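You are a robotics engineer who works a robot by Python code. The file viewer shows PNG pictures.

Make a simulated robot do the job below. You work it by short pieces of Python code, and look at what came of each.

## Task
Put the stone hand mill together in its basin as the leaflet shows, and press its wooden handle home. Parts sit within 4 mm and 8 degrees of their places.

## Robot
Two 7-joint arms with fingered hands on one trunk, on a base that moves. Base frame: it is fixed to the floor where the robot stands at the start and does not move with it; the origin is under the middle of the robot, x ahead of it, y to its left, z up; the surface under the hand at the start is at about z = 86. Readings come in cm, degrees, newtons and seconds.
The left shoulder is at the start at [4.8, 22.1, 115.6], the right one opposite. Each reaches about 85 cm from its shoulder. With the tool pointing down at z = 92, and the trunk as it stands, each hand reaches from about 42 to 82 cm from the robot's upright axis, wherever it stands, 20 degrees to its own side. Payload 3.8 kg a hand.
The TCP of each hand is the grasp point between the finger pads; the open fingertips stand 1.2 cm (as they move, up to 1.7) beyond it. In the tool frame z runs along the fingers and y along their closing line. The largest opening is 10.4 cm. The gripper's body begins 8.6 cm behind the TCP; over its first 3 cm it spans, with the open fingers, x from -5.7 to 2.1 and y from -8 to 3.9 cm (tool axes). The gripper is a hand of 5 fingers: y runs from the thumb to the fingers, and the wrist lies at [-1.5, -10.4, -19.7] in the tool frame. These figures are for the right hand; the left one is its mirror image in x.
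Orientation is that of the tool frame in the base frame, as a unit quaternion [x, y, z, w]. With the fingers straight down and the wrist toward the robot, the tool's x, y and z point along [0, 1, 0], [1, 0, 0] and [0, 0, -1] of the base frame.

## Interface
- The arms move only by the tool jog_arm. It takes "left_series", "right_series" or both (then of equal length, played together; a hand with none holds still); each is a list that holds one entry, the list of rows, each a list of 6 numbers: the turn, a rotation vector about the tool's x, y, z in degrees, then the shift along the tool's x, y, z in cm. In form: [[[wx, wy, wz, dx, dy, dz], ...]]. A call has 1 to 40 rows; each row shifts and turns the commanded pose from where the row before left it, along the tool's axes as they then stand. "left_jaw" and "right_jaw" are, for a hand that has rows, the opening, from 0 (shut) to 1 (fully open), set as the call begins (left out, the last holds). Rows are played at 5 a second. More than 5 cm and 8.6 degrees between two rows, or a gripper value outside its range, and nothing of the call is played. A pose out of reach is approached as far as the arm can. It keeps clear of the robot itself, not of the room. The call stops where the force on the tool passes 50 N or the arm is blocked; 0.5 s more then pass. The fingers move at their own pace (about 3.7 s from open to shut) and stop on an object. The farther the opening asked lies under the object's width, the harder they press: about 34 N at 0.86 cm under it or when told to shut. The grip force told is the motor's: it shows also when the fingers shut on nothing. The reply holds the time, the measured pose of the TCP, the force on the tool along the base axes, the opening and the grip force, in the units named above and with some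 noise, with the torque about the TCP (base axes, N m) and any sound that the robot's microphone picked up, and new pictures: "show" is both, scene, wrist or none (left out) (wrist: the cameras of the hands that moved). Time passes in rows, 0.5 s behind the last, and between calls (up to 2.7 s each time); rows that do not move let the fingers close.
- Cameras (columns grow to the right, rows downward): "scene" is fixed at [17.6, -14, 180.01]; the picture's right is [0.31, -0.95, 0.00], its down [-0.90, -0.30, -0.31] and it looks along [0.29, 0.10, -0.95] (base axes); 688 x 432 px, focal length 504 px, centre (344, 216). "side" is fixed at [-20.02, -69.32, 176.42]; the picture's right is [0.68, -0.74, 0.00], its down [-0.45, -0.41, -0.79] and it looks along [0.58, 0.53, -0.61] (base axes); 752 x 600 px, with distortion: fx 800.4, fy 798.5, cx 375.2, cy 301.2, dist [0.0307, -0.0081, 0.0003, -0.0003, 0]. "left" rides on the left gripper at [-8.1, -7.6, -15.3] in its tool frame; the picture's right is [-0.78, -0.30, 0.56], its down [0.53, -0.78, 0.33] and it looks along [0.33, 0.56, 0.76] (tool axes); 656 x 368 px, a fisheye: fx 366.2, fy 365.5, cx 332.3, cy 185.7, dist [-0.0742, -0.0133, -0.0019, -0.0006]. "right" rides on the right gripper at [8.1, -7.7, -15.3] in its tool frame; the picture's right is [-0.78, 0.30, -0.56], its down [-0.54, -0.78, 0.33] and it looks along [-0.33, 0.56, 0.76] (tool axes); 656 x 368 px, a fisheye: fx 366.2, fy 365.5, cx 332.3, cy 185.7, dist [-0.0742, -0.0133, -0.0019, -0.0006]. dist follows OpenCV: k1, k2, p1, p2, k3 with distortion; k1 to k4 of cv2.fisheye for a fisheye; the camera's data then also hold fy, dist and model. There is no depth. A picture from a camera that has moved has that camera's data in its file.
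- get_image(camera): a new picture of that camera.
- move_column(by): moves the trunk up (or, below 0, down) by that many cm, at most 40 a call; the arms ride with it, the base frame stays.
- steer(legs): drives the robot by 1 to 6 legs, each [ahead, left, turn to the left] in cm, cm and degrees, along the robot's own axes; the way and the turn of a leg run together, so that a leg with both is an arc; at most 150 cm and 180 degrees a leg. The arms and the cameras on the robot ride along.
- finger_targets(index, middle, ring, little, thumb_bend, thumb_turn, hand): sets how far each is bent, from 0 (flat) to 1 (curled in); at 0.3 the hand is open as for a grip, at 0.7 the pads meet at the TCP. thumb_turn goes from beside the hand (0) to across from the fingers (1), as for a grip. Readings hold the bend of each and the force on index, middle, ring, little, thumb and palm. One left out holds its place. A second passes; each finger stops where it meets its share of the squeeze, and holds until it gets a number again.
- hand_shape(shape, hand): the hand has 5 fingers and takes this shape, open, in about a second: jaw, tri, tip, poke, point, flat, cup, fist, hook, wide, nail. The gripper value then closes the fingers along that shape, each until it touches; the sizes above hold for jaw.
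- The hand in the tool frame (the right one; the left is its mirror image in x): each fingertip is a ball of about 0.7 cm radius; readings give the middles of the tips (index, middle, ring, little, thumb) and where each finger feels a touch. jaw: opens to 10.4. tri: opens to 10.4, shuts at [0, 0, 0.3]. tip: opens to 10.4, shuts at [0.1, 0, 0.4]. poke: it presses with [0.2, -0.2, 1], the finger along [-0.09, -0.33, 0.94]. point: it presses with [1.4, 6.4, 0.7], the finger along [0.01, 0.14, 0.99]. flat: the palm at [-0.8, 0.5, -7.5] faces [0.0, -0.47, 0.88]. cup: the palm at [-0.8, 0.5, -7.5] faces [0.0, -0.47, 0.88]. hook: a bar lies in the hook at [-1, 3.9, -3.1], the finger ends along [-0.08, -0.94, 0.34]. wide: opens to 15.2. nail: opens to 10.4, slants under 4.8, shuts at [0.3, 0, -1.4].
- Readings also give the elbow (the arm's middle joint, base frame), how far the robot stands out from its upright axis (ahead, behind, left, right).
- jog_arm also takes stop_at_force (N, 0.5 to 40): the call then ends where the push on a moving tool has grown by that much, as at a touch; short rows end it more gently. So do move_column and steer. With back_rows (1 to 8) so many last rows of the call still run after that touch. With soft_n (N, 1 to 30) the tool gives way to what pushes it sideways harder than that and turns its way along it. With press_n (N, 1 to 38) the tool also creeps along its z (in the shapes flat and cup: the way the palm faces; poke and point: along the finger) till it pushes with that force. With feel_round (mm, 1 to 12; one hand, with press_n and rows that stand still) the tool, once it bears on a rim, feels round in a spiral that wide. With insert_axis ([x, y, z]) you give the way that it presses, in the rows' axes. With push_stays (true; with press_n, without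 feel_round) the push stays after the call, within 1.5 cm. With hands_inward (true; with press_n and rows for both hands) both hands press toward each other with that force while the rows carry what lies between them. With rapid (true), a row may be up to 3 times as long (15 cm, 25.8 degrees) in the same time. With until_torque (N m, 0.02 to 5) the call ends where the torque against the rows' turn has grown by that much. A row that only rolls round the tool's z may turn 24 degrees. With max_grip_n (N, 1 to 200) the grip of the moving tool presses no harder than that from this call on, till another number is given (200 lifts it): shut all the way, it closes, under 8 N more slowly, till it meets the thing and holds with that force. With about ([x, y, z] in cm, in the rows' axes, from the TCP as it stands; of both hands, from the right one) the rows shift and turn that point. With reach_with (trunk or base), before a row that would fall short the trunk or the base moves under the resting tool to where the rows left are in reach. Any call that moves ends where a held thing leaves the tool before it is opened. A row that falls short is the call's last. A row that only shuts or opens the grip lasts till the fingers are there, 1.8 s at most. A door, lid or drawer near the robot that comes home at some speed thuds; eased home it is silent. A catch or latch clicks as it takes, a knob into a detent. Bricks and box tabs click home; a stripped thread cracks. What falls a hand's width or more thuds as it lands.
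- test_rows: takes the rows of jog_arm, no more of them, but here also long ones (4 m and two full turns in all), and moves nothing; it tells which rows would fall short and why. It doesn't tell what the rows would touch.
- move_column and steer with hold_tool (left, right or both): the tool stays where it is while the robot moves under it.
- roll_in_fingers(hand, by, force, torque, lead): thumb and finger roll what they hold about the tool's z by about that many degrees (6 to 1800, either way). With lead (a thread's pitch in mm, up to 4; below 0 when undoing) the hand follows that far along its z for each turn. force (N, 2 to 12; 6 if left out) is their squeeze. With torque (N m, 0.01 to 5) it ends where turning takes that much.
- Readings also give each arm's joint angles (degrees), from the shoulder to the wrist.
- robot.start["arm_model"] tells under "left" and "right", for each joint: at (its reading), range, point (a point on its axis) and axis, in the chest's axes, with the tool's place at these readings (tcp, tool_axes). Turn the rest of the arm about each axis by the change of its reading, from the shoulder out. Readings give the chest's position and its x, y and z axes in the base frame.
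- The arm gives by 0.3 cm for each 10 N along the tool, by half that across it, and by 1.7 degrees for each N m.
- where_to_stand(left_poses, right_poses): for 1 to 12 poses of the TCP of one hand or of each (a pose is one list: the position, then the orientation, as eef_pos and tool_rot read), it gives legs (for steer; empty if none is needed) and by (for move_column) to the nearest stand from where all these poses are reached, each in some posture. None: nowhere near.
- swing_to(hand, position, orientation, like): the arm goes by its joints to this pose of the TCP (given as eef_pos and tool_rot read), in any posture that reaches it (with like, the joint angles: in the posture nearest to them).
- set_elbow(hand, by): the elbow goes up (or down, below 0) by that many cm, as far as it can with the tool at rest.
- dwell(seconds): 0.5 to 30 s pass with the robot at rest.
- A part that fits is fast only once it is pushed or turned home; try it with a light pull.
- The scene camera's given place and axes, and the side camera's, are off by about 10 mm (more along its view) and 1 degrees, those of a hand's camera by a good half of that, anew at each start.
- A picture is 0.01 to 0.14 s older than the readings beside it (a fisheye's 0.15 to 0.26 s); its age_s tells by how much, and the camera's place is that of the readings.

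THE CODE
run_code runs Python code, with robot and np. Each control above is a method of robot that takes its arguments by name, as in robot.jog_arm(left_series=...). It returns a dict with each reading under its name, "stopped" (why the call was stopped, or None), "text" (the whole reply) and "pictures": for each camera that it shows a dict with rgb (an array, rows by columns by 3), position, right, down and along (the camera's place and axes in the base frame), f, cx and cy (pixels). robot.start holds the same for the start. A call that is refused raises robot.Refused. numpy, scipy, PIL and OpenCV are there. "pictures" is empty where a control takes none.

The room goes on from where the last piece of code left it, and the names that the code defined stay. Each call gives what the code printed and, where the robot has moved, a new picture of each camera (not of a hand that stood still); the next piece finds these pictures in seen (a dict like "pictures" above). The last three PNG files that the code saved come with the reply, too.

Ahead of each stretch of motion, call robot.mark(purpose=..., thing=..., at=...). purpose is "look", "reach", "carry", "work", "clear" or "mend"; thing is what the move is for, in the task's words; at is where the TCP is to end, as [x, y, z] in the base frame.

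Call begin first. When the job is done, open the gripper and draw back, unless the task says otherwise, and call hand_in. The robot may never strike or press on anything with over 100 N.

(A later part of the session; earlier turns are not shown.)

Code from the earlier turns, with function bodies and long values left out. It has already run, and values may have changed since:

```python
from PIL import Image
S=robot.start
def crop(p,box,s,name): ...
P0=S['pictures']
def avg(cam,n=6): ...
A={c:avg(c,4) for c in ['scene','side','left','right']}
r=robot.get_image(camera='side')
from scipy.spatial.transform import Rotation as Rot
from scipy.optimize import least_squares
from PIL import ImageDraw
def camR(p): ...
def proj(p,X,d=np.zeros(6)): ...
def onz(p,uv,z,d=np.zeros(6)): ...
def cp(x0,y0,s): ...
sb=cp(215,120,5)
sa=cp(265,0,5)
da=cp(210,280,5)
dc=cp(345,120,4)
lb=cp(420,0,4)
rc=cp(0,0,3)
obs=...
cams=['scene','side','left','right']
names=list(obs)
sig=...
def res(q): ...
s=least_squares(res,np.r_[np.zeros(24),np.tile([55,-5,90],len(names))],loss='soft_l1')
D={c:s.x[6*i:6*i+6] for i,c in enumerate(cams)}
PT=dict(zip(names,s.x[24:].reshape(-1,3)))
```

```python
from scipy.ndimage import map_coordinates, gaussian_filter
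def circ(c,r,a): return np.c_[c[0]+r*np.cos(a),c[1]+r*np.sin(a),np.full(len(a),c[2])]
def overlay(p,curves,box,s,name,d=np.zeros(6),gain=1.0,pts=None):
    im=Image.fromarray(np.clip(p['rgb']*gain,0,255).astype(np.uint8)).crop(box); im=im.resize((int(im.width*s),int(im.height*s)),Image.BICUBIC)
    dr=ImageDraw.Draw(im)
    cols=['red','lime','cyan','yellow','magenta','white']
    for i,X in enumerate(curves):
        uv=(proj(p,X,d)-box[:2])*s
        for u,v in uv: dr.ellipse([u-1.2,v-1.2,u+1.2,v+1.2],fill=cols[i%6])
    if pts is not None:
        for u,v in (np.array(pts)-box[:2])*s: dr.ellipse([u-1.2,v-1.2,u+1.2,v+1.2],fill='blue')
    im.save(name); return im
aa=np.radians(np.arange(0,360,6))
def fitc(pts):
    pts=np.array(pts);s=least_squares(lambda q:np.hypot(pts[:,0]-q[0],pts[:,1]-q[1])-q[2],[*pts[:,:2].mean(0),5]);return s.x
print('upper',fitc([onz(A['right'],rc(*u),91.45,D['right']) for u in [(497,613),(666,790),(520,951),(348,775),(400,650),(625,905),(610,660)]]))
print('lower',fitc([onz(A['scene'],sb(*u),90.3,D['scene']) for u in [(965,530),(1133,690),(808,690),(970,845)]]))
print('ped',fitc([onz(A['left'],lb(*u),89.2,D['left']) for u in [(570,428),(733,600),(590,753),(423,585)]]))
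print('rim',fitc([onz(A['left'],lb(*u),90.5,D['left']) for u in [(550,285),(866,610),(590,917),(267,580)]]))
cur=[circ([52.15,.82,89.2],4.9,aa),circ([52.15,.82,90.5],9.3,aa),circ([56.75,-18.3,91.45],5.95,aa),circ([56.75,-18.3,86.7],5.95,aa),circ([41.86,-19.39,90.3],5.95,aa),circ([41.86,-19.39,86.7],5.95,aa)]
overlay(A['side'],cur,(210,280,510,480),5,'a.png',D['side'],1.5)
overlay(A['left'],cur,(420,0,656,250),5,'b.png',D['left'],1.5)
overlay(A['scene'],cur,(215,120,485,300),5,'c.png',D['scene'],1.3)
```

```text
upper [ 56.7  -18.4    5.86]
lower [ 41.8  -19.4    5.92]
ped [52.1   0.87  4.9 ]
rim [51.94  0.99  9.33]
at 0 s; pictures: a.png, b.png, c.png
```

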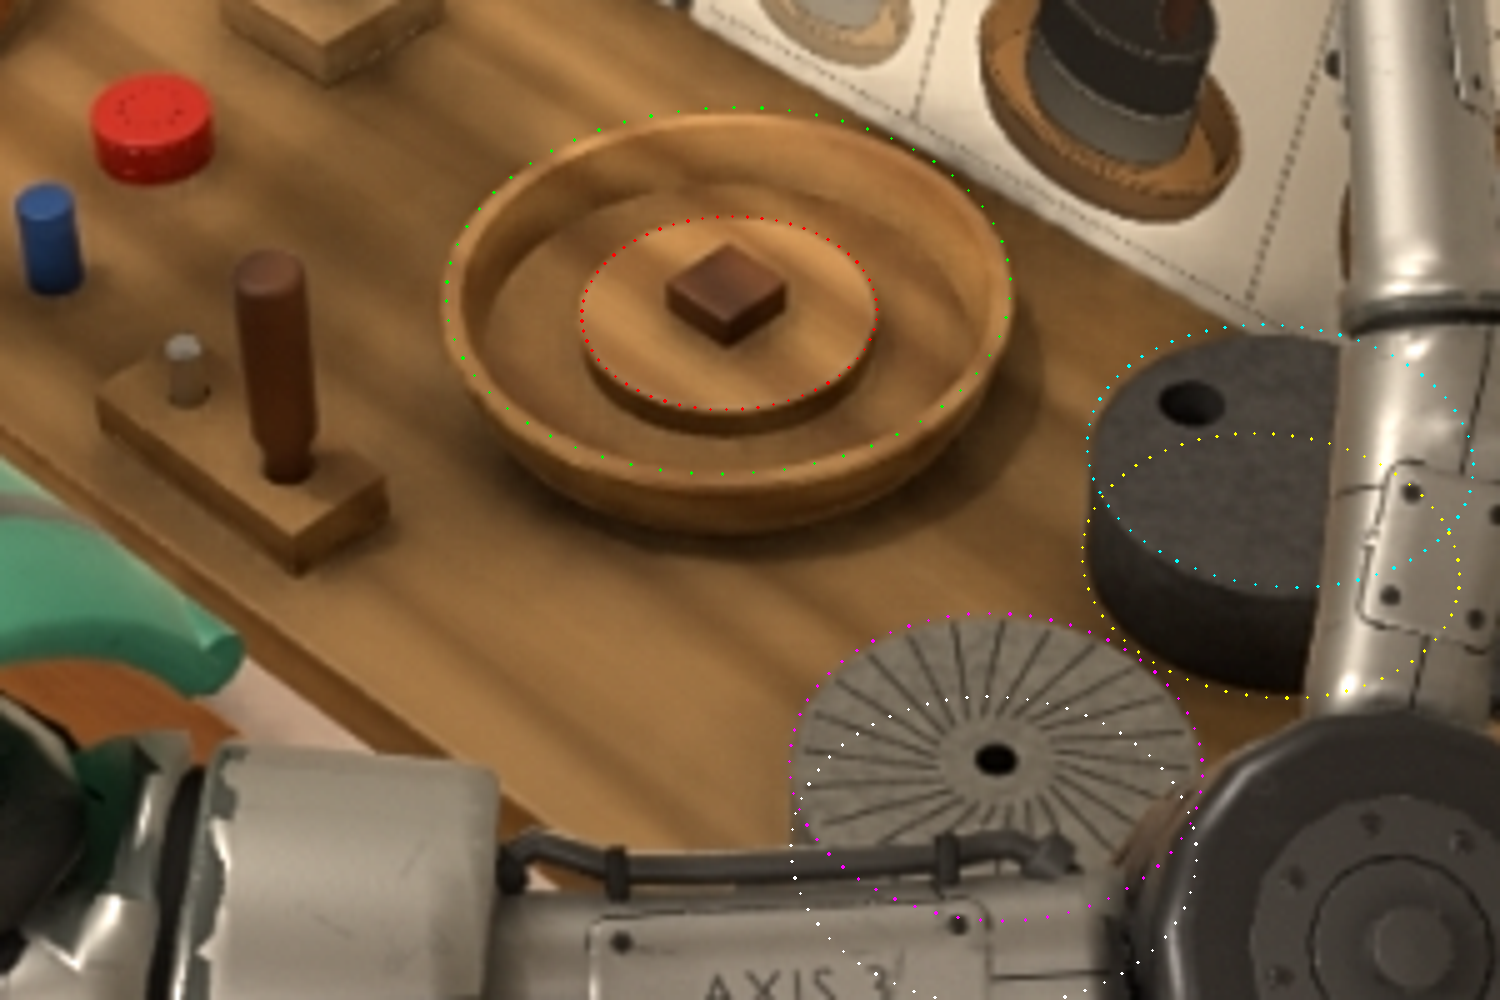

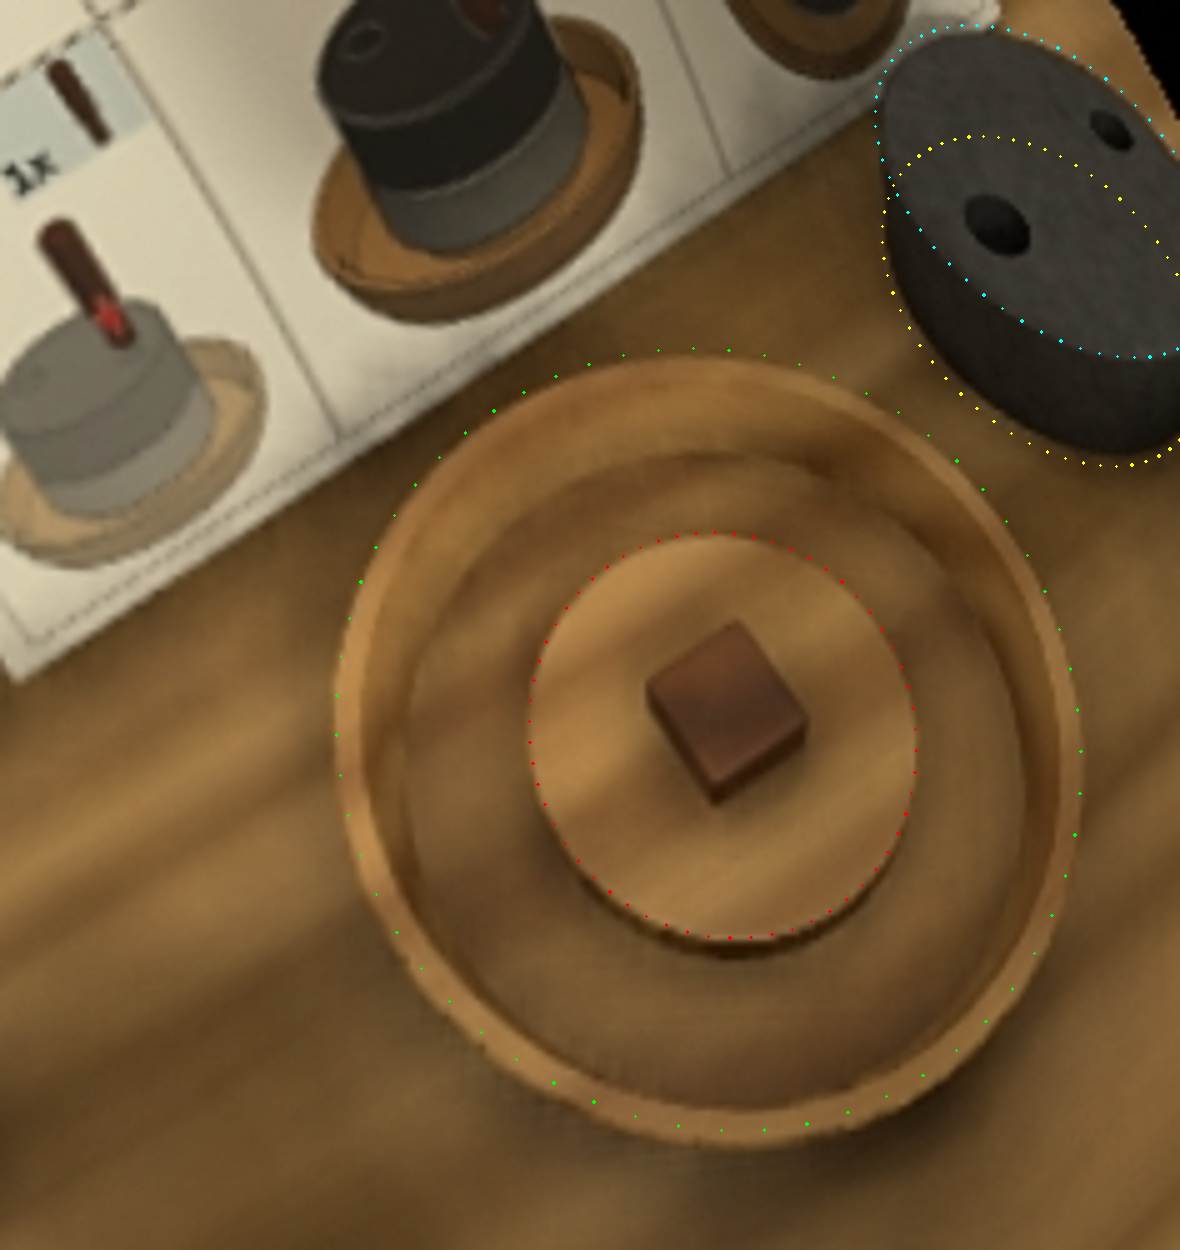

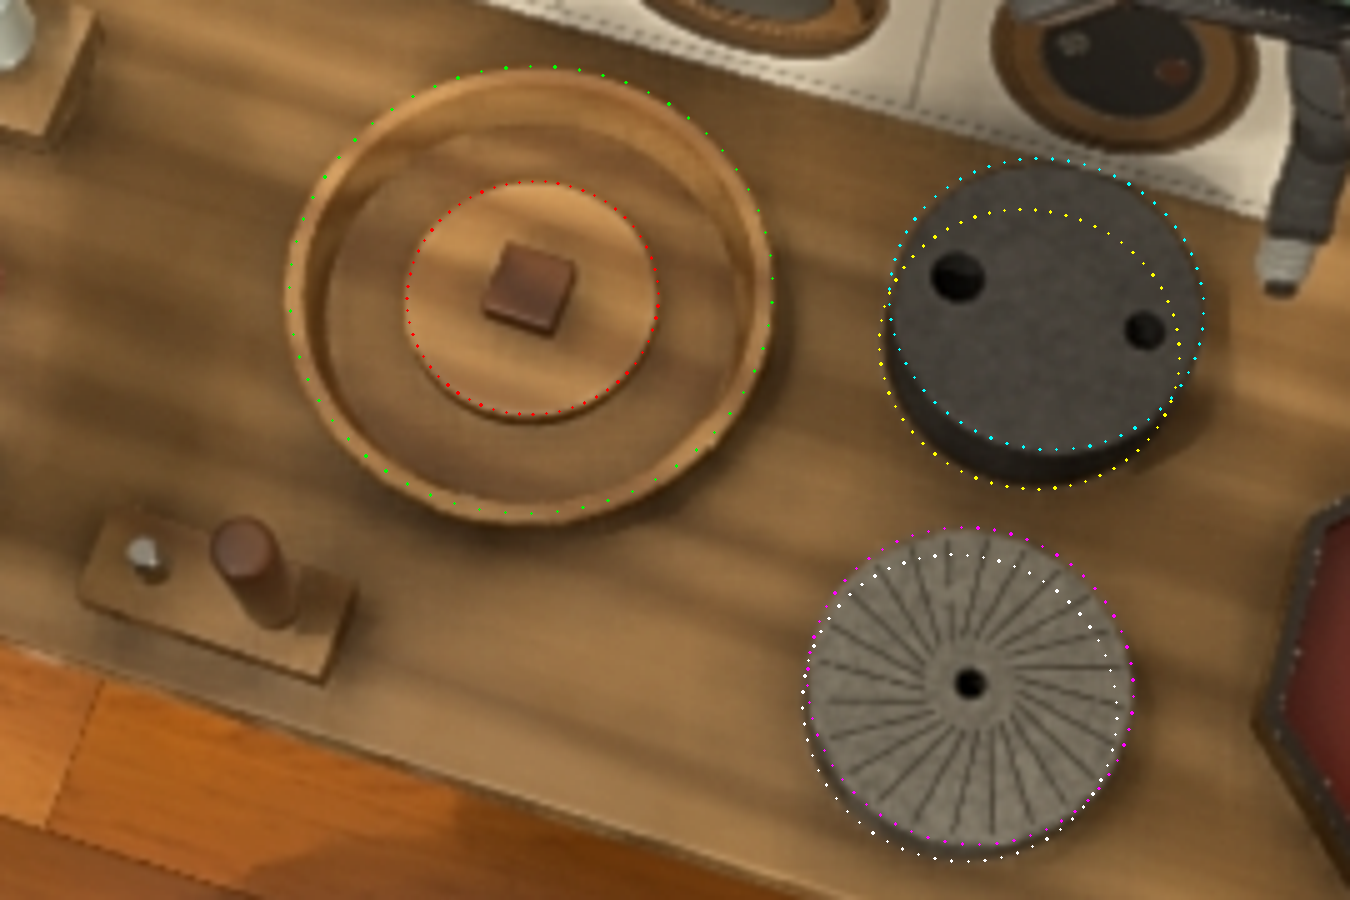

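```python
from scipy.spatial.transform import Slerp
from scipy.interpolate import CubicSpline
ST=dict(robot.start)
R0=Rot.from_matrix(np.array([[0,1,0],[1,0,0],[0,0,-1.]]).T)
def Ryaw(y,tilt=0): # tilt about tool x
    return Rot.from_euler('z',y,degrees=True)*R0*Rot.from_euler('x',tilt,degrees=True)
def pose(h): return np.array(ST[h+'_eef_pos'],float),Rot.from_quat(ST[h+'_tool_rot'])
def upd(r):
    ST.update({k:v for k,v in r.items() if k!='pictures'}); return r
def torows(p,R,poses):
    rows=[]
    for q,Q in poses:
        rows.append([float(x) for x in np.r_[np.degrees((R.inv()*Q).as_rotvec()),R.inv().apply(np.array(q)-p)]]); p,R=np.array(q,float),Q
    return rows
def test(h,poses):
    r=robot.test_rows(**{h+'_series':[torows(*pose(h),poses)]}); return r['text']
for y in [0,30,45,60,75]:
    print(y,test('right',[([41.8,-19.4,98],Ryaw(y)),([41.8,-19.4,88.5],Ryaw(y)),([41.8,-19.4,96],Ryaw(y)),([52.1,.8,96],Ryaw(y)),([52.1,.8,90.5],Ryaw(y))]))
for y in [0,-30,-45,-60,-75,-90]:
    print('L',y,test('left',[([37.5,11.1,100],Ryaw(y)),([37.5,11.1,90],Ryaw(y)),([37.5,11.1,98],Ryaw(y)),([52.1,.8,98],Ryaw(y)),([52.1,.8,93],Ryaw(y))]))
print([onz(A['scene'],np.array(u),90,D['scene']) for u in [(467,262),(477,222),(485,298),(515,203)]])
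print('blue',onz(A['scene'],np.array((201,207)),90,D['scene']),'red',onz(A['scene'],np.array((203,174)),88.5,D['scene']),'black',onz(A['scene'],np.array((173,206)),88,D['scene']),'jar',onz(A['scene'],np.array((125,155)),97,D['scene']),'airlock',onz(A['scene'],np.array((208,116)),95,D['scene']))
```

```text
0 every row is in reach
right fingertips at the last pose, as now bent (base frame): [[57.9, 1.5, 90.3], [58.0, -0.2, 90.2], [58.0, -1.9, 90.6], [57.8, -3.4, 92.5], [46.2, 0.9, 90.4]]
30 every row is in reach
right fingertips at the last pose, as now bent (base frame): [[56.8, 4.3, 90.3], [57.7, 2.9, 90.2], [58.6, 1.4, 90.6], [59.2, 0.0, 92.5], [47.0, -2.1, 90.4]]
45 right hand would fall short: row 1, 2, 3 (row 1: joint 7 at its end (1 is at the shoulder); short by 1.4 cm and 3.0 degrees; another posture of the arm reaches the last pose; with reach_with the robot looks for a place from which the rows are in reach)
right fingertips at the last pose, as now bent (base frame): [[55.7, 5.4, 90.3], [57.0, 4.3, 90.2], [58.2, 3.1, 90.6], [59.1, 1.9, 92.5], [47.9, -3.3, 90.4]]
60 right hand would fall short: row 1, 2, 3, 4, 5 (row 1: joint 7 at its end (1 is at the shoulder); short by 7.3 cm and 21.0 degrees; another posture of the arm reaches the last pose; with reach_with the robot looks for a place from which the rows are in reach)
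right fingertips at the last pose, as now bent (base frame): [[54.4, 6.2, 90.3], [56.0, 5.4, 90.2], [57.4, 4.6, 90.6], [58.6, 3.7, 92.5], [49.1, -4.2, 90.4]]
75 right hand would fall short: row 1, 2, 3, 4, 5 (row 1: joint 7 at its end (1 is at the shoulder); short by 11.2 cm and 38.0 degrees; another posture of the arm reaches the last pose; with reach_with the robot looks for a place from which the rows are in reach)
right fingertips at the last pose, as now bent (base frame): [[53.0, 6.6, 90.3], [54.7, 6.3, 90.2], [56.3, 5.9, 90.6], [57.7, 5.3, 92.5], [50.5, -4.8, 90.4]]
L 0 left hand would fall short: row 1, 2, 3 (row 1: joint 4 at its end (1 is at the shoulder); short by 0.8 cm and 0.0 degrees; another posture of the arm reaches the last pose; with reach_with the robot looks for a place from which the rows are in reach)
left fingertips at the last pose, as now bent (base frame): [[57.9, 0.1, 92.7], [58.0, 1.8, 92.6], [58.1, 3.5, 93.0], [57.8, 5.0, 94.9], [46.2, 0.7, 92.8]]
L -30 every row is in reach
left fingertips at the last pose, as now bent (base frame): [[56.8, -2.7, 92.7], [57.8, -1.3, 92.6], [58.7, 0.2, 93.0], [59.2, 1.6, 94.9], [47.0, 3.7, 92.8]]
L -45 every row is in reach
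left fingertips at the last pose, as now bent (base frame): [[55.8, -3.8, 92.7], [57.1, -2.7, 92.6], [58.3, -1.5, 93.0], [59.2, -0.3, 94.9], [47.9, 4.9, 92.8]]
L -60 every row is in reach
left fingertips at the last pose, as now bent (base frame): [[54.5, -4.6, 92.7], [56.0, -3.8, 92.6], [57.5, -3.1, 93.0], [58.7, -2.0, 94.9], [49.2, 5.8, 92.8]]
L -75 every row is in reach
left fingertips at the last pose, as now bent (base frame): [[53.0, -5.0, 92.7], [54.7, -4.7, 92.6], [56.4, -4.3, 93.0], [57.7, -3.7, 94.9], [50.6, 6.4, 92.8]]
L -90 every row is in reach
left fingertips at the last pose, as now bent (base frame): [[51.5, -5.1, 92.7], [53.2, -5.2, 92.6], [54.9, -5.3, 93.0], [56.4, -5.0, 94.9], [52.1, 6.6, 92.8]]
[array([ 44.04, -29.77,  90.  ]), array([ 52.07, -29.87,  90.  ]), array([ 38.55, -34.29,  90.  ]), array([ 57.87, -35.93,  90.  ])]
blue [39.76 20.89 90.  ] red [46.67 23.73 88.5 ] black [38.85 27.   88.  ] jar [43.35 35.16 97.  ] airlock [56.07 24.58 95.  ]
at 0 s; pictures: scene, side
```

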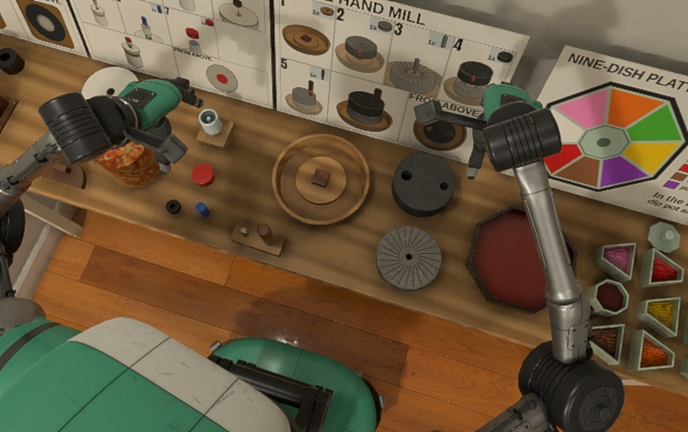

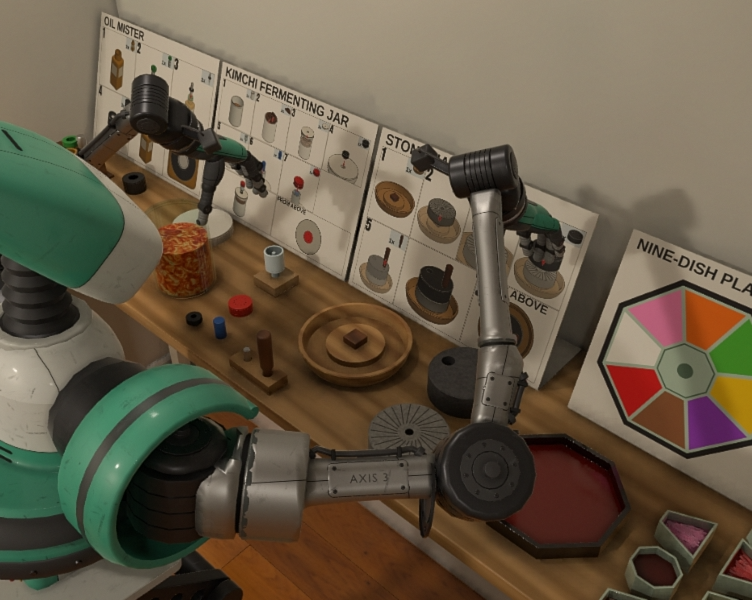

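```python
def path(p,R,wps,vmax=3.2,wmax=6.5,nmin=2):
    P=np.array([p]+[np.array(w[0],float) for w in wps]);Rs=Rot.concatenate([R]+[w[1] for w in wps])
    seg=[max(np.linalg.norm(P[i+1]-P[i])/vmax,np.degrees((Rs[i].inv()*Rs[i+1]).magnitude())/wmax,1e-3) for i in range(len(P)-1)]
    t=np.r_[0,np.cumsum(seg)]
    from scipy.interpolate import PchipInterpolator
    f=PchipInterpolator(t,P,axis=0);sl=Slerp(t,Rs)
    n=max(nmin,int(np.ceil(t[-1]*1.4)))
    u=np.arange(1,n+1)/n; u=np.clip((0.25*u+0.75*(3*u**2-2*u**3))*t[-1],0,t[-1])
    return [(f(x),sl(x)) for x in u]
def show(h,r=None):
    r=r or ST
    p,R=pose(h);e=(R*R0.inv()).as_euler('xyz',degrees=True)
    print(h,'t',r.get('clock'),'pos',p,'rot',e,'F',r.get(h+'_ft_force'),'T',r.get(h+'_wrist_torque'),'w',r.get(h+'_width'),'g',r.get(h+'_grip_force'),'ff',r.get(h+'_finger forces'),'stopped',r.get('stopped'))
def go(h,wps,jaw=None,vmax=3.2,wmax=6.5,nmin=2,still=0,**kw):
    p,R=pose(h);rows=torows(p,R,path(p,R,wps,vmax,wmax,nmin))+[[0.]*6]*still
    a={h+'_series':[rows]}
    if jaw is not None:a[h+'_jaw']=float(jaw)
    r=upd(robot.jog_arm(**a,**kw));show(h);return r
SN={'0':dict(st=dict(ST),**A)}
def snap(name,cs=('scene','side','left','right'),n=3):
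    SN[name]=dict(st=dict(ST),**{c:avg(c,n) for c in cs}); return SN[name]
Rg=Ryaw(-20)
pg=np.array([41.8,-19.4,95.])+Rg.apply([0.5,0,0])
robot.mark(purpose='reach',thing='lower stone',at=[float(pg[0]),float(pg[1]),88.3])
r=upd(robot.hand_shape(shape='wide',hand='right'));print(r['right_fingertips'])
r=go('right',[(pg,Rg)],jaw=0.9)
print(r['text'])
B=snap('1')
crop(B['right'],(0,0,656,368),2,'a.png')
```

```text
[[0.56, 8.19, -1.32], [-1.05, 8.17, -1.12], [-2.74, 8.15, -1.58], [-4.45, 7.41, -3.38], [-0.11, -8.32, -1.38]]
right t 3.6 pos [ 41.99 -18.78  95.04] rot [ -0.25   0.04 -19.79] F [0.1, 0.2, 0.3] T [0.04, -0.01, 0.0] w 13.65 g 0.0 ff [0.0, 0.0, 0.0, 0.1, 0.1, 0.0] stopped None
clock: 3.6
left_eef_pos: [45.45, 20.07, 110.57]
left_tool_rot: [0.707, 0.707, 0.001, 0.0]
left_ft_force: [-0.6, 0.3, 0.0]
left_wrist_torque: [0.0, 0.01, 0.01]
left_width: 10.36
left_grip_force: 0.1
left_shape: jaw
left_bend: [0.3, 0.3, 0.3, 0.3, 0.3, 0.97]
left_finger forces: [0.0, 0.0, 0.0, 0.0, 0.1, 0.0]
left_fingertips: [[-0.6, 5.74, 0.3], [1.07, 5.89, 0.39], [2.74, 6.02, 0.02], [4.29, 5.72, -1.94], [-0.01, -5.91, 0.16]]
left_joint angles: [69.7, 50.0, -30.1, 125.9, 60.6, -110.9, 49.5]
left_elbow: [23.31, 43.75, 108.69]
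right_eef_pos: [41.99, -18.78, 95.04]
right_tool_rot: [0.818, 0.575, -0.002, 0.001]
right_ft_force: [0.1, 0.2, 0.3]
right_wrist_torque: [0.04, -0.01, 0.0]
right_width: 13.65
right_grip_force: 0.0
right_shape: wide
right_bend: [0.2, 0.21, 0.19, 0.1, 0.0, 1.0]
right_finger forces: [0.0, 0.0, 0.0, 0.1, 0.1, 0.0]
right_fingertips: [[0.58, 7.52, -0.8], [-1.04, 7.47, -0.71], [-2.78, 7.54, -0.96], [-4.27, 7.15, -2.99], [0.02, -7.56, -0.77]]
right_joint angles: [61.7, 60.2, -55.7, 139.0, -137.7, 102.7, -96.9]
right_elbow: [19.35, -46.43, 107.6]
right joints allow a turn about the tool's z of: [280.0, -60.0]
trunk travel left (down, up): [-23.4, 22.3]
robot x, y, heading: [0.06, 0.08, -0.2]
stands out: [53.1, 33.2, 51.4, 53.1]
chest position: [0.8, 0.03, 116.18]
chest axes: [[0.9914, 0.0, -0.1309], [0.0, 1.0, 0.0], [0.1309, 0.0, 0.9914]]
at 4 s; pictures: scene, right, side, a.png
```

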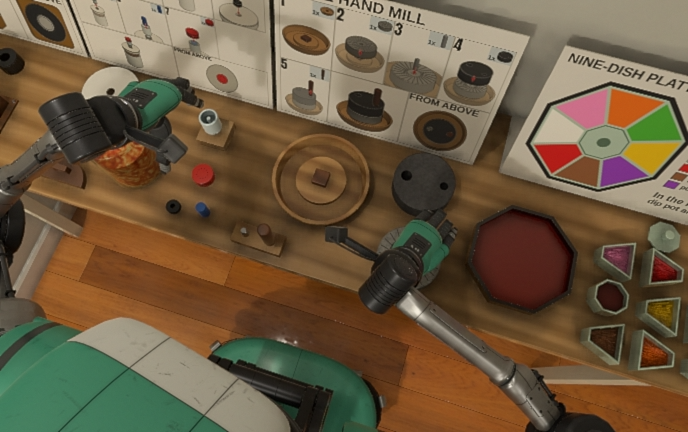

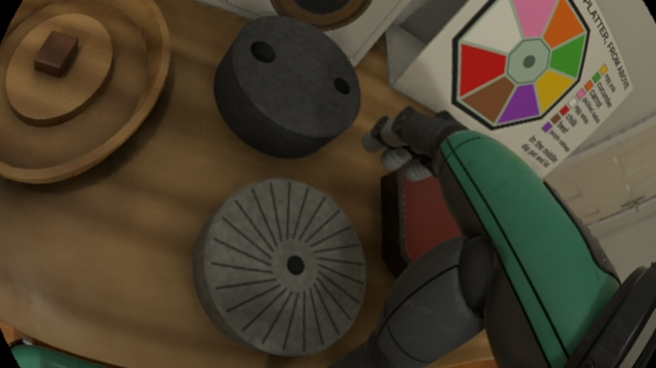

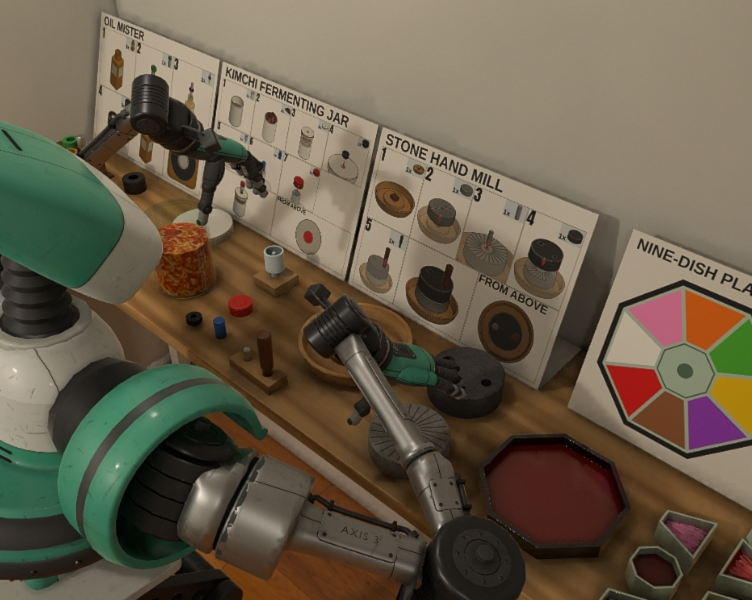

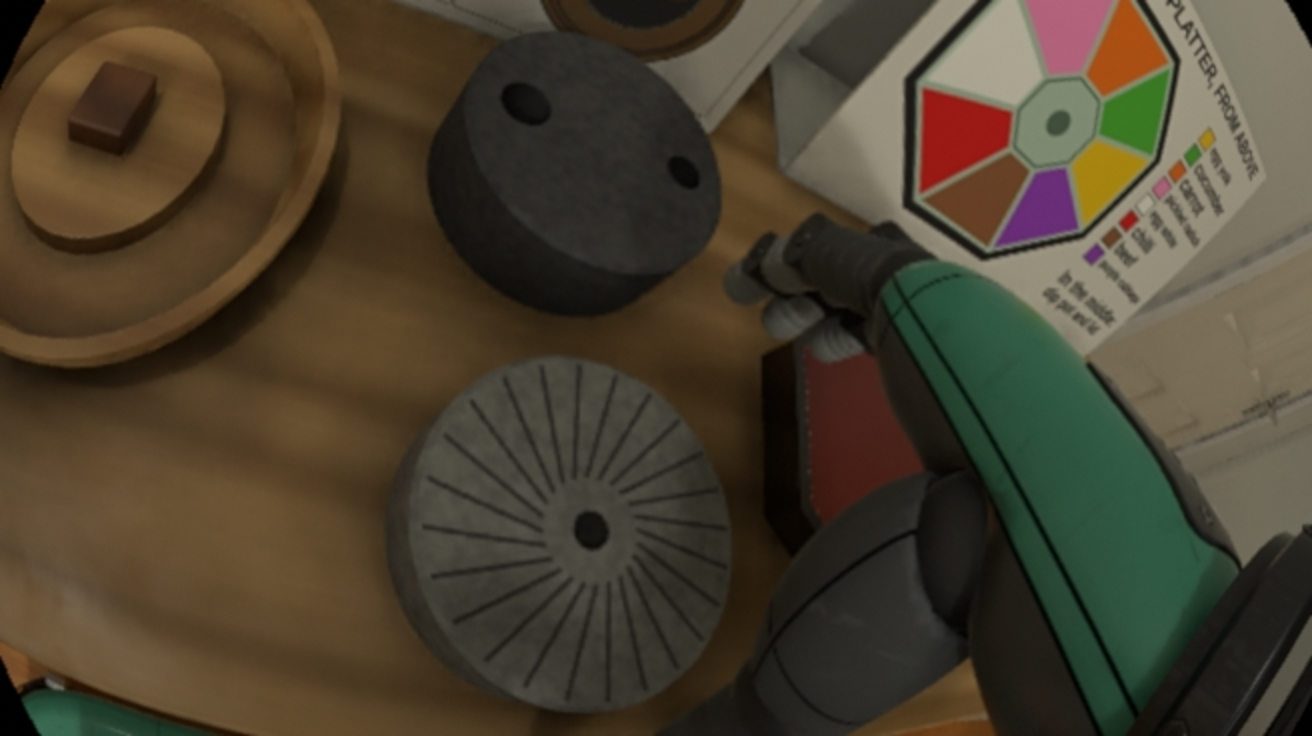

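```python
overlay(B['right'],[],(0,0,180,140),7,'a.png',gain=1.8)
overlay(B['right'],[],(180,0,420,368),4,'b.png',gain=1.8)
overlay(B['side'],[],(330,200,600,490),5,'c.png',gain=1.5)
```

```text
at 4 s; pictures: a.png, b.png, c.png
```

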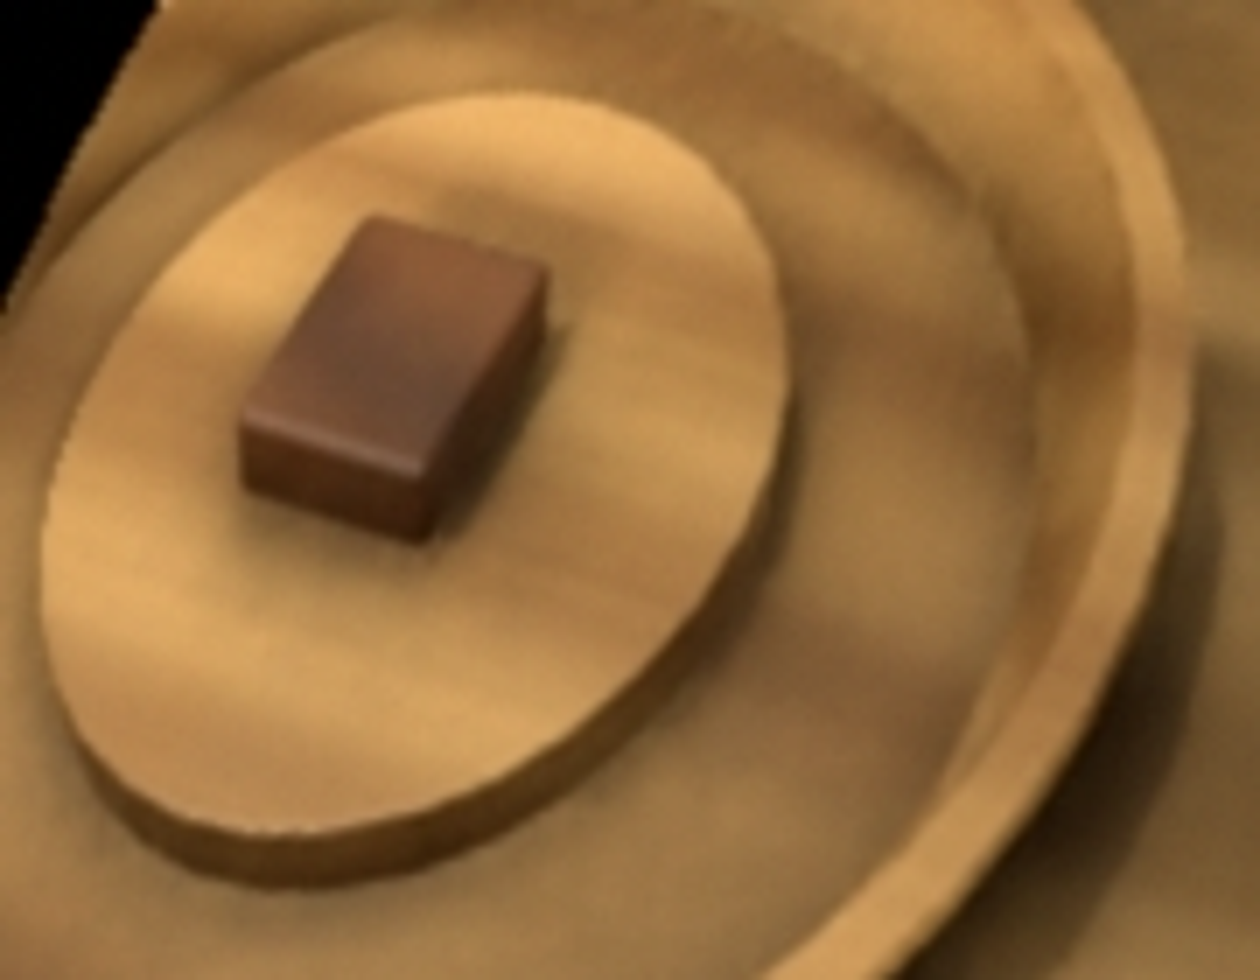

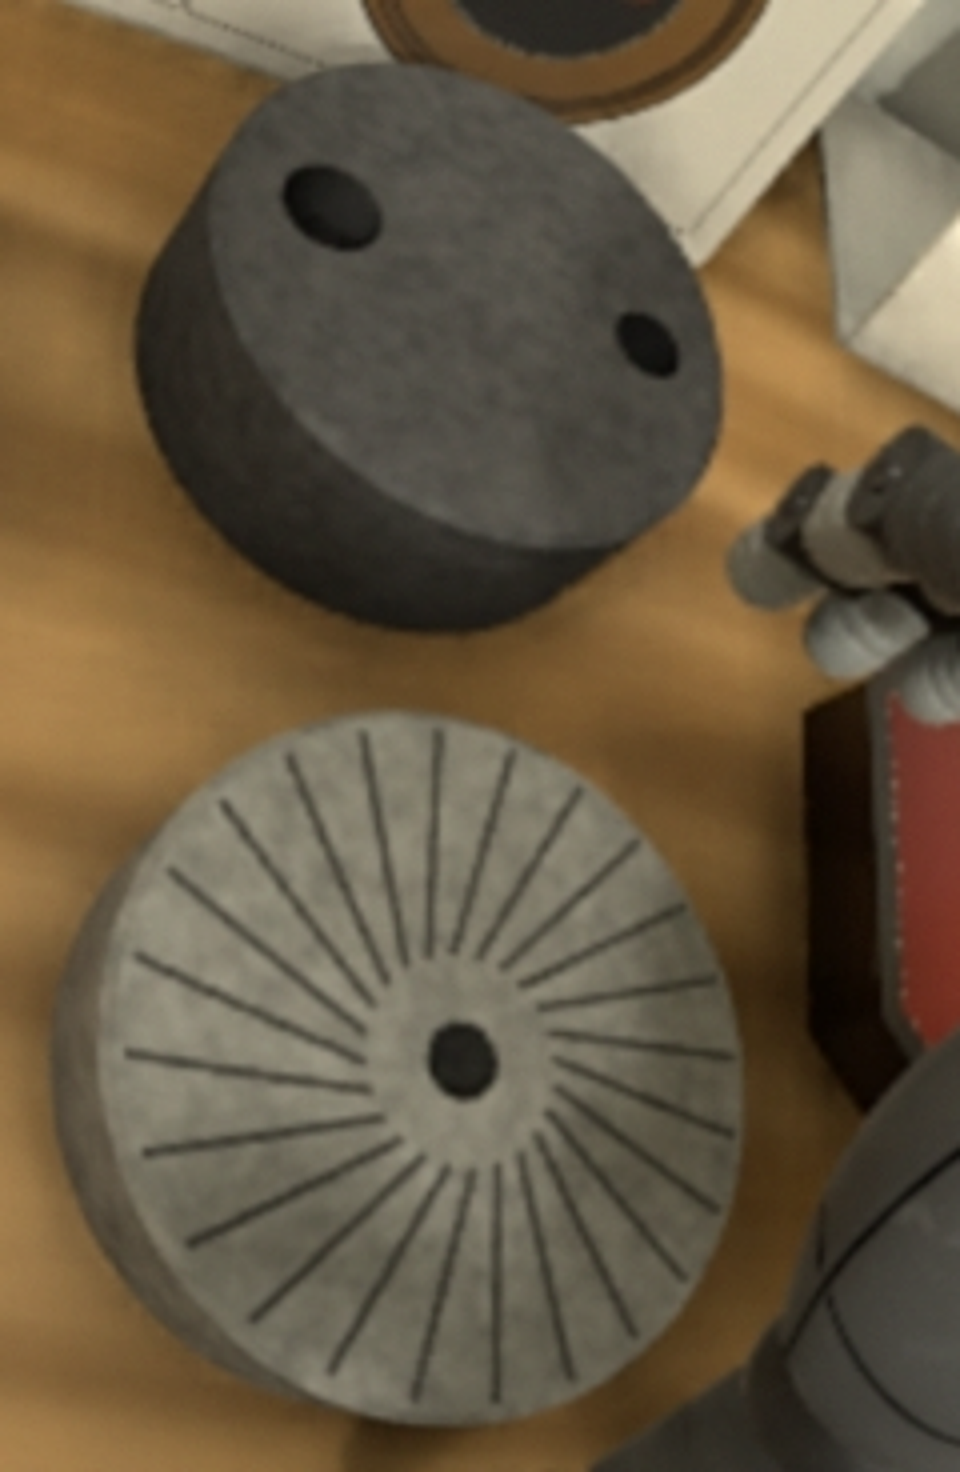

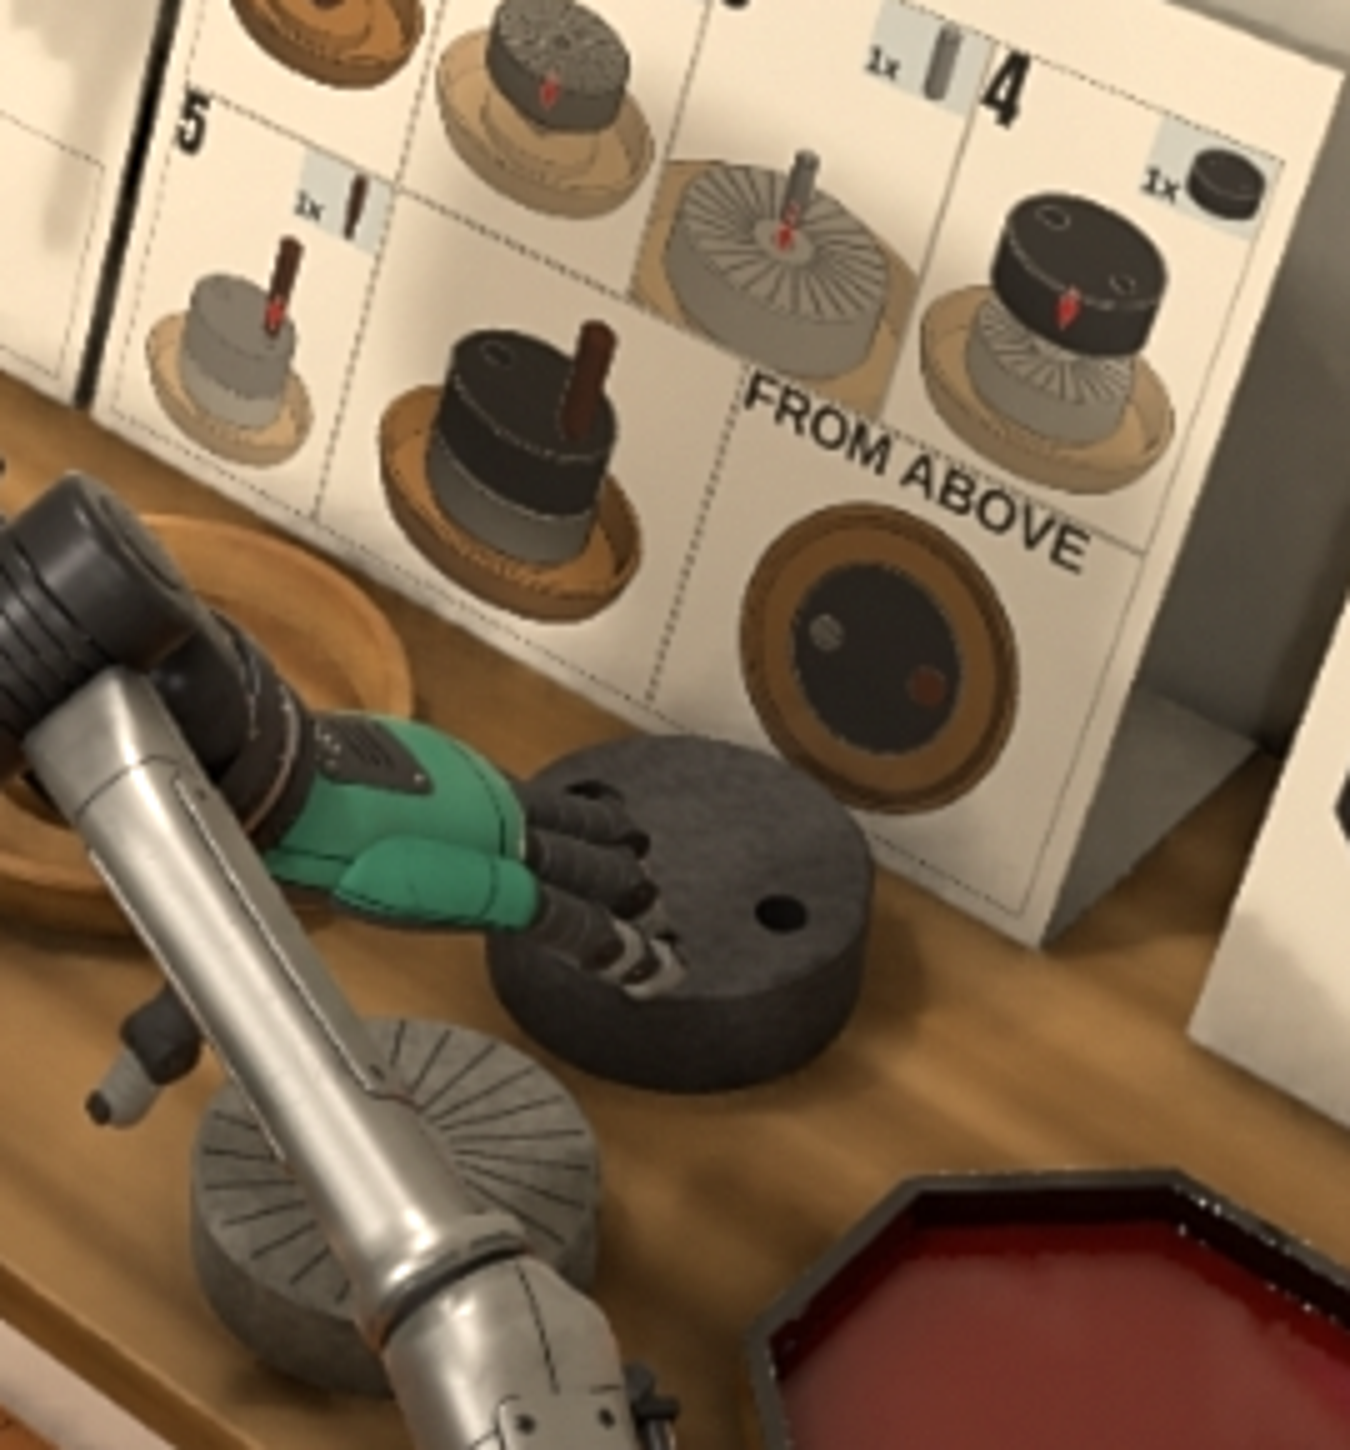

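```python
r1a=cp(0,0,7);r1b=cp(180,0,4);d1=cp(330,200,5)
OB=[(n,'0',c,uv) for n in obs for c,uv in obs[n].items() if not(n=='pm' and c=='right')]
OB+=[('pp','1','right',r1a(370,212)),('pm','1','right',r1a(550,264)),('mm','1','right',r1a(420,474)),('mp','1','right',r1a(238,413)),
('feed','1','right',r1b(333,208)),('hh','1','right',r1b(647,345)),('lh','1','right',r1b(463,1062)),('l2','1','right',r1b(184,7)),
('hh','1','side',d1(780,914)),('a3','1','side',d1(785,236)),('l3','1','side',d1(1022,916)),('l3','1','right',r1b(692,233)),('l3','0','right',rc(751,709)),
('n1','1','right',r1b(838,345)),('n1','0','right',rc(860,795)),('n1','1','side',d1(1188,1036))]
# known points (fingertips)
def tipw(sn,h,i):
    st=SN[sn]['st'];return np.array(st[h+'_eef_pos'])+Rot.from_quat(st[h+'_tool_rot']).apply(st[h+'_fingertips'][i])
for i in range(5):
    print(i,(proj(B['right'],tipw('1','right',i),D['right'])[0]-[180,0])*4,(proj(B['right'],tipw('1','right',i))[0]-[180,0])*4,(proj(B['side'],tipw('1','right',i),D['side'])[0]-[330,200])*5)
def edges(p,d,c,r,a,w=2.5,thr=2.0,sign=0):
    im=gaussian_filter(p['rgb'].astype(float),(.6,.6,0))
    X=proj(p,circ(c,r,a),d);T=proj(p,circ(c,r,a+1e-3),d)-X;T/=np.linalg.norm(T,axis=1)[:,None]
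    N=np.c_[T[:,1],-T[:,0]];N*=np.sign(((X-proj(p,c,d))*N).sum(1))[:,None]
    s=np.arange(-w,w+.01,.1);out=[]
    H,W=im.shape[:2]
    for x,n,ai in zip(X,N,a):
        if not(4<x[0]<W-4 and 4<x[1]<H-4):continue
        def smp(o):
            q=x+(s+o)[:,None]*n-.5
            return np.stack([map_coordinates(im[...,k],[q[:,1],q[:,0]],order=1) for k in range(3)],1)
        df=smp(.6)-smp(-.6);g=np.linalg.norm(df,axis=1)
        if sign: g=g*(df.sum(1)*sign>0)
        j=g.argmax()
        if g[j]<thr or j<2 or j>len(s)-3:continue
        m=(abs(s-s[j])<1.0)&(g>.7*g[j]);so=(s[m]*(g[m]-.7*g[j])).sum()/(g[m]-.7*g[j]).sum()
        out.append([ai,*(x+so*n),*n])
    return np.array(out)
G=dict(bx=52.1,by=.85,zp=89.2,rp=4.9,zr=90.1,rr=9.45,lx=41.83,ly=-19.4,zl=90.3,rs=5.87,ux=56.7,uy=-18.4,zu=91.45,zt=87.0)
CI={'ped':('bx','by','zp','rp'),'rim':('bx','by','zr','rr'),'lt':('lx','ly','zl','rs'),'lb':('lx','ly','zt','rs'),'ut':('ux','uy','zu','rs'),'ub':('ux','uy','zt','rs')}
def arc(sn,cam,ci,kind):
    k=CI[ci];C=np.array(SN[sn][cam]['position']);dx,dy=C[0]-G[k[0]],C[1]-G[k[1]];a0=np.arctan2(dy,dx)
    h=np.arccos(min(1,G[k[3]]/np.hypot(dx,dy)))
    if kind=='all':return np.radians(np.arange(0,360,5))
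    if kind=='far':return a0+np.arange(h+.2,2*np.pi-h-.2,.087)
    if kind=='near':return a0+np.arange(-h+.2,h-.2,.087)
    return np.radians(np.arange(kind[0],kind[1],5))
EV=[(sn,c,'ped','all') for sn,c in [('0','scene'),('0','side'),('0','left'),('0','right'),('1','right')]]
EV+=[(sn,c,'rim','far') for sn,c in [('0','scene'),('0','side'),('0','left')]]
EV+=[(sn,c,'lt','far') for sn,c in [('0','scene'),('0','side'),('1','right')]]+[(sn,c,'lb','near') for sn,c in [('0','scene'),('1','right')]]
EV+=[(sn,c,'ut','far') for sn,c in [('0','scene'),('1','side'),('1','right'),('0','right'),('0','left')]]+[(sn,c,'ub','near') for sn,c in [('0','scene'),('1','side'),('1','right'),('0','left')]]
for n in ['l3','n1']:PT[n]=np.array([65,-28,87.])
VD={}
def DD(sn,c): return D[c]+VD.get((sn,c),0)
def BA(useedges=True,w=2.5):
    names=sorted({o[0] for o in OB});gk=list(G)
    E=[]
    if useedges:
        for sn,c,ci,kind in EV:
            k=CI[ci];e=edges(SN[sn][c],DD(sn,c),np.array([G[x] for x in k[:3]]),G[k[3]],arc(sn,c,ci,kind),w,sign=-1 if ci in('ped','rim') else 0)
            if len(e):E.append((sn,c,ci,e))
    vk=sorted({(o[1],o[2]) for o in OB if o[2] in('left','right')}|{(e[0],e[1]) for e in EV if e[1] in('left','right')})
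    def unp(q):
        for i,c in enumerate(cams):D[c]=q[6*i:6*i+6]
        j=24
        for k in vk:VD[k]=q[j:j+6];j+=6
        for k in gk:G[k]=q[j];j+=1
        for n in names:PT[n]=q[j:j+3];j+=3
    g0=np.array([G[k] for k in gk])
    def er(sn,c,ci,e):
        k=CI[ci];return ((proj(SN[sn][c],circ([G[x] for x in k[:3]],G[k[3]],e[:,0]),DD(sn,c))-e[:,1:3])*e[:,3:5]).sum(1)
    def res(q):
        unp(q);o=[(proj(SN[sn][c],PT[n],DD(sn,c))[0]-uv)/.4 for n,sn,c,uv in OB]
        o+=[er(*x)/.7 for x in E]
        o+=[D[c]/sig[c] for c in cams]+[VD[k]/[.04,.04,.04,.08,.08,.08] for k in vk]+[(np.array([G[k] for k in gk])-g0)/5]
        o+=[np.array(extra())/.03]
        return np.concatenate(o)
    q=np.concatenate([D[c] for c in cams]+[VD.get(k,np.zeros(6)) for k in vk]+[g0]+[PT[n] for n in names])
    s=least_squares(res,q,loss='soft_l1',max_nfev=30);unp(s.x)
    return [(sn,c,ci,len(e),round(float(np.median(abs(er(sn,c,ci,e)))),2)) for sn,c,ci,e in E]
def extra(): return [PT['lh'][0]-G['lx'],PT['lh'][1]-G['ly'],PT['lh'][2]-G['zl'],PT['feed'][2]-G['zu'],PT['hh'][2]-G['zu']]
BA(False);print(D,{k:PT[k] for k in ['lh','feed','hh','pp','mm']})
dz=PT['feed'][2]-91.45
c=np.mean([PT[k] for k in ['pp','pm','mm','mp']],0);G.update(bx=c[0],by=c[1],zp=c[2]-1.2,zr=c[2]-.3,zt=87+dz,ux=(PT['feed'][0]+PT['hh'][0])/2,uy=(PT['feed'][1]+PT['hh'][1])/2+.1)
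BA(w=3);print(BA(w=2))
print(D,VD);print({k:round(float(v),2) for k,v in G.items()});print(PT)
```

```text
0 [776.68 522.95] [763.64 540.44] [601.34 910.79]
1 [847.95 588.7 ] [836.22 605.52] [630.15 948.01]
2 [935.45 642.33] [924.99 658.25] [666.12 978.56]
3 [1086.01  668.1 ] [1076.19  682.47] [688.12 964.07]
4 [ 466.88 1540.06] [ 455.97 1560.73] [ 146.37 1106.41]
{'scene': array([ 1.35,  0.14, -1.11,  0.5 , -0.29,  1.17]), 'side': array([ 0.05,  0.2 , -1.45, -0.1 ,  0.17,  0.49]), 'left': array([-0.3 ,  0.02,  0.18,  0.3 , -0.73, -0.38]), 'right': array([-0.24, -0.07,  0.18, -0.21,  0.37, -0.45])} {'lh': array([ 42.19, -19.43,  89.58]), 'feed': array([ 57.41, -14.8 ,  90.59]), 'hh': array([ 57.34, -22.23,  90.57]), 'pp': array([54.17,  2.51, 89.66]), 'mm': array([51.17, -0.22, 89.69])}
[('0', 'scene', 'ped', 72, 0.12), ('0', 'side', 'ped', 72, 0.08), ('0', 'left', 'ped', 72, 0.07), ('0', 'right', 'ped', 51, 0.07), ('1', 'right', 'ped', 72, 0.12), ('0', 'scene', 'rim', 38, 0.09), ('0', 'side', 'rim', 34, 0.09), ('0', 'left', 'rim', 44, 0.09), ('0', 'scene', 'lt', 37, 0.2), ('0', 'side', 'lt', 34, 0.19), ('1', 'right', 'lt', 44, 0.23), ('0', 'scene', 'lb', 10, 1.6), ('1', 'right', 'lb', 20, 0.18), ('0', 'scene', 'ut', 33, 0.22), ('1', 'side', 'ut', 30, 0.26), ('1', 'right', 'ut', 38, 0.18), ('0', 'right', 'ut', 50, 0.61), ('0', 'left', 'ut', 27, 0.19), ('0', 'scene', 'ub', 27, 0.08), ('1', 'side', 'ub', 30, 0.1), ('1', 'right', 'ub', 26, 0.11), ('0', 'left', 'ub', 23, 0.14)]
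{'scene': array([ 1.26, -0.2 , -0.98,  0.3 , -0.01,  0.97]), 'side': array([-0.17, -0.21, -1.49, -0.38,  0.39,  0.13]), 'left': array([-0.23,  0.08,  0.61,  0.4 , -0.25, -0.76]), 'right': array([-0.11, -0.07,  0.48, -0.1 ,  0.52, -0.69])} {('0', 'left'): array([-0.  ,  0.  ,  0.  ,  0.01, -0.01, -0.01]), ('0', 'right'): array([-0.01,  0.  , -0.  , -0.06, -0.05,  0.01]), ('1', 'right'): array([ 0.01, -0.  ,  0.  ,  0.05,  0.08, -0.02])}
{'bx': 52.83, 'by': 0.91, 'zp': 87.98, 'rp': 5.0, 'zr': 89.02, 'rr': 9.6, 'lx': 42.35, 'ly': -19.78, 'zl': 89.3, 'rs': 6.01, 'ux': 57.6, 'uy': -18.74, 'zu': 90.29, 'zt': 85.91}
{'pp': array([54.36,  2.24, 89.33]), 'pm': array([54.26, -0.58, 89.33]), 'mm': array([51.35, -0.5 , 89.38]), 'mp': array([51.5 ,  2.37, 89.32]), 'feed': array([ 57.68, -15.11,  90.32]), 'hh': array([ 57.63, -22.58,  90.32]), 'lh': array([ 42.37, -19.8 ,  89.34]), 'pin': array([37.94, 11.34, 90.01]), 'htop': array([37.81,  6.24, 96.21]), 'blk1': array([36.04, 13.67, 87.64]), 'blk2': array([35.79,  3.82, 87.66]), 'leafBR': array([ 65.88, -27.33,  85.89]), 'leafTR': array([ 75.07, -27.42, 115.02]), 'leafBL': array([65.71, 15.01, 86.33]), 'a3': array([ 71.42, -11.28, 103.76]), 'a4': array([ 71.93, -21.49, 105.42]), 'a2': array([ 71.75,  -1.14, 104.74]), 'l1': array([66.03,  4.01, 87.01]), 'l2': array([ 65.94, -11.27,  87.01]), 'l3': array([ 66.2 , -26.62,  86.79]), 'n1': array([ 65.85, -32.89,  85.84])}
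at 4 s; pictures: none, as the robot has not moved
```

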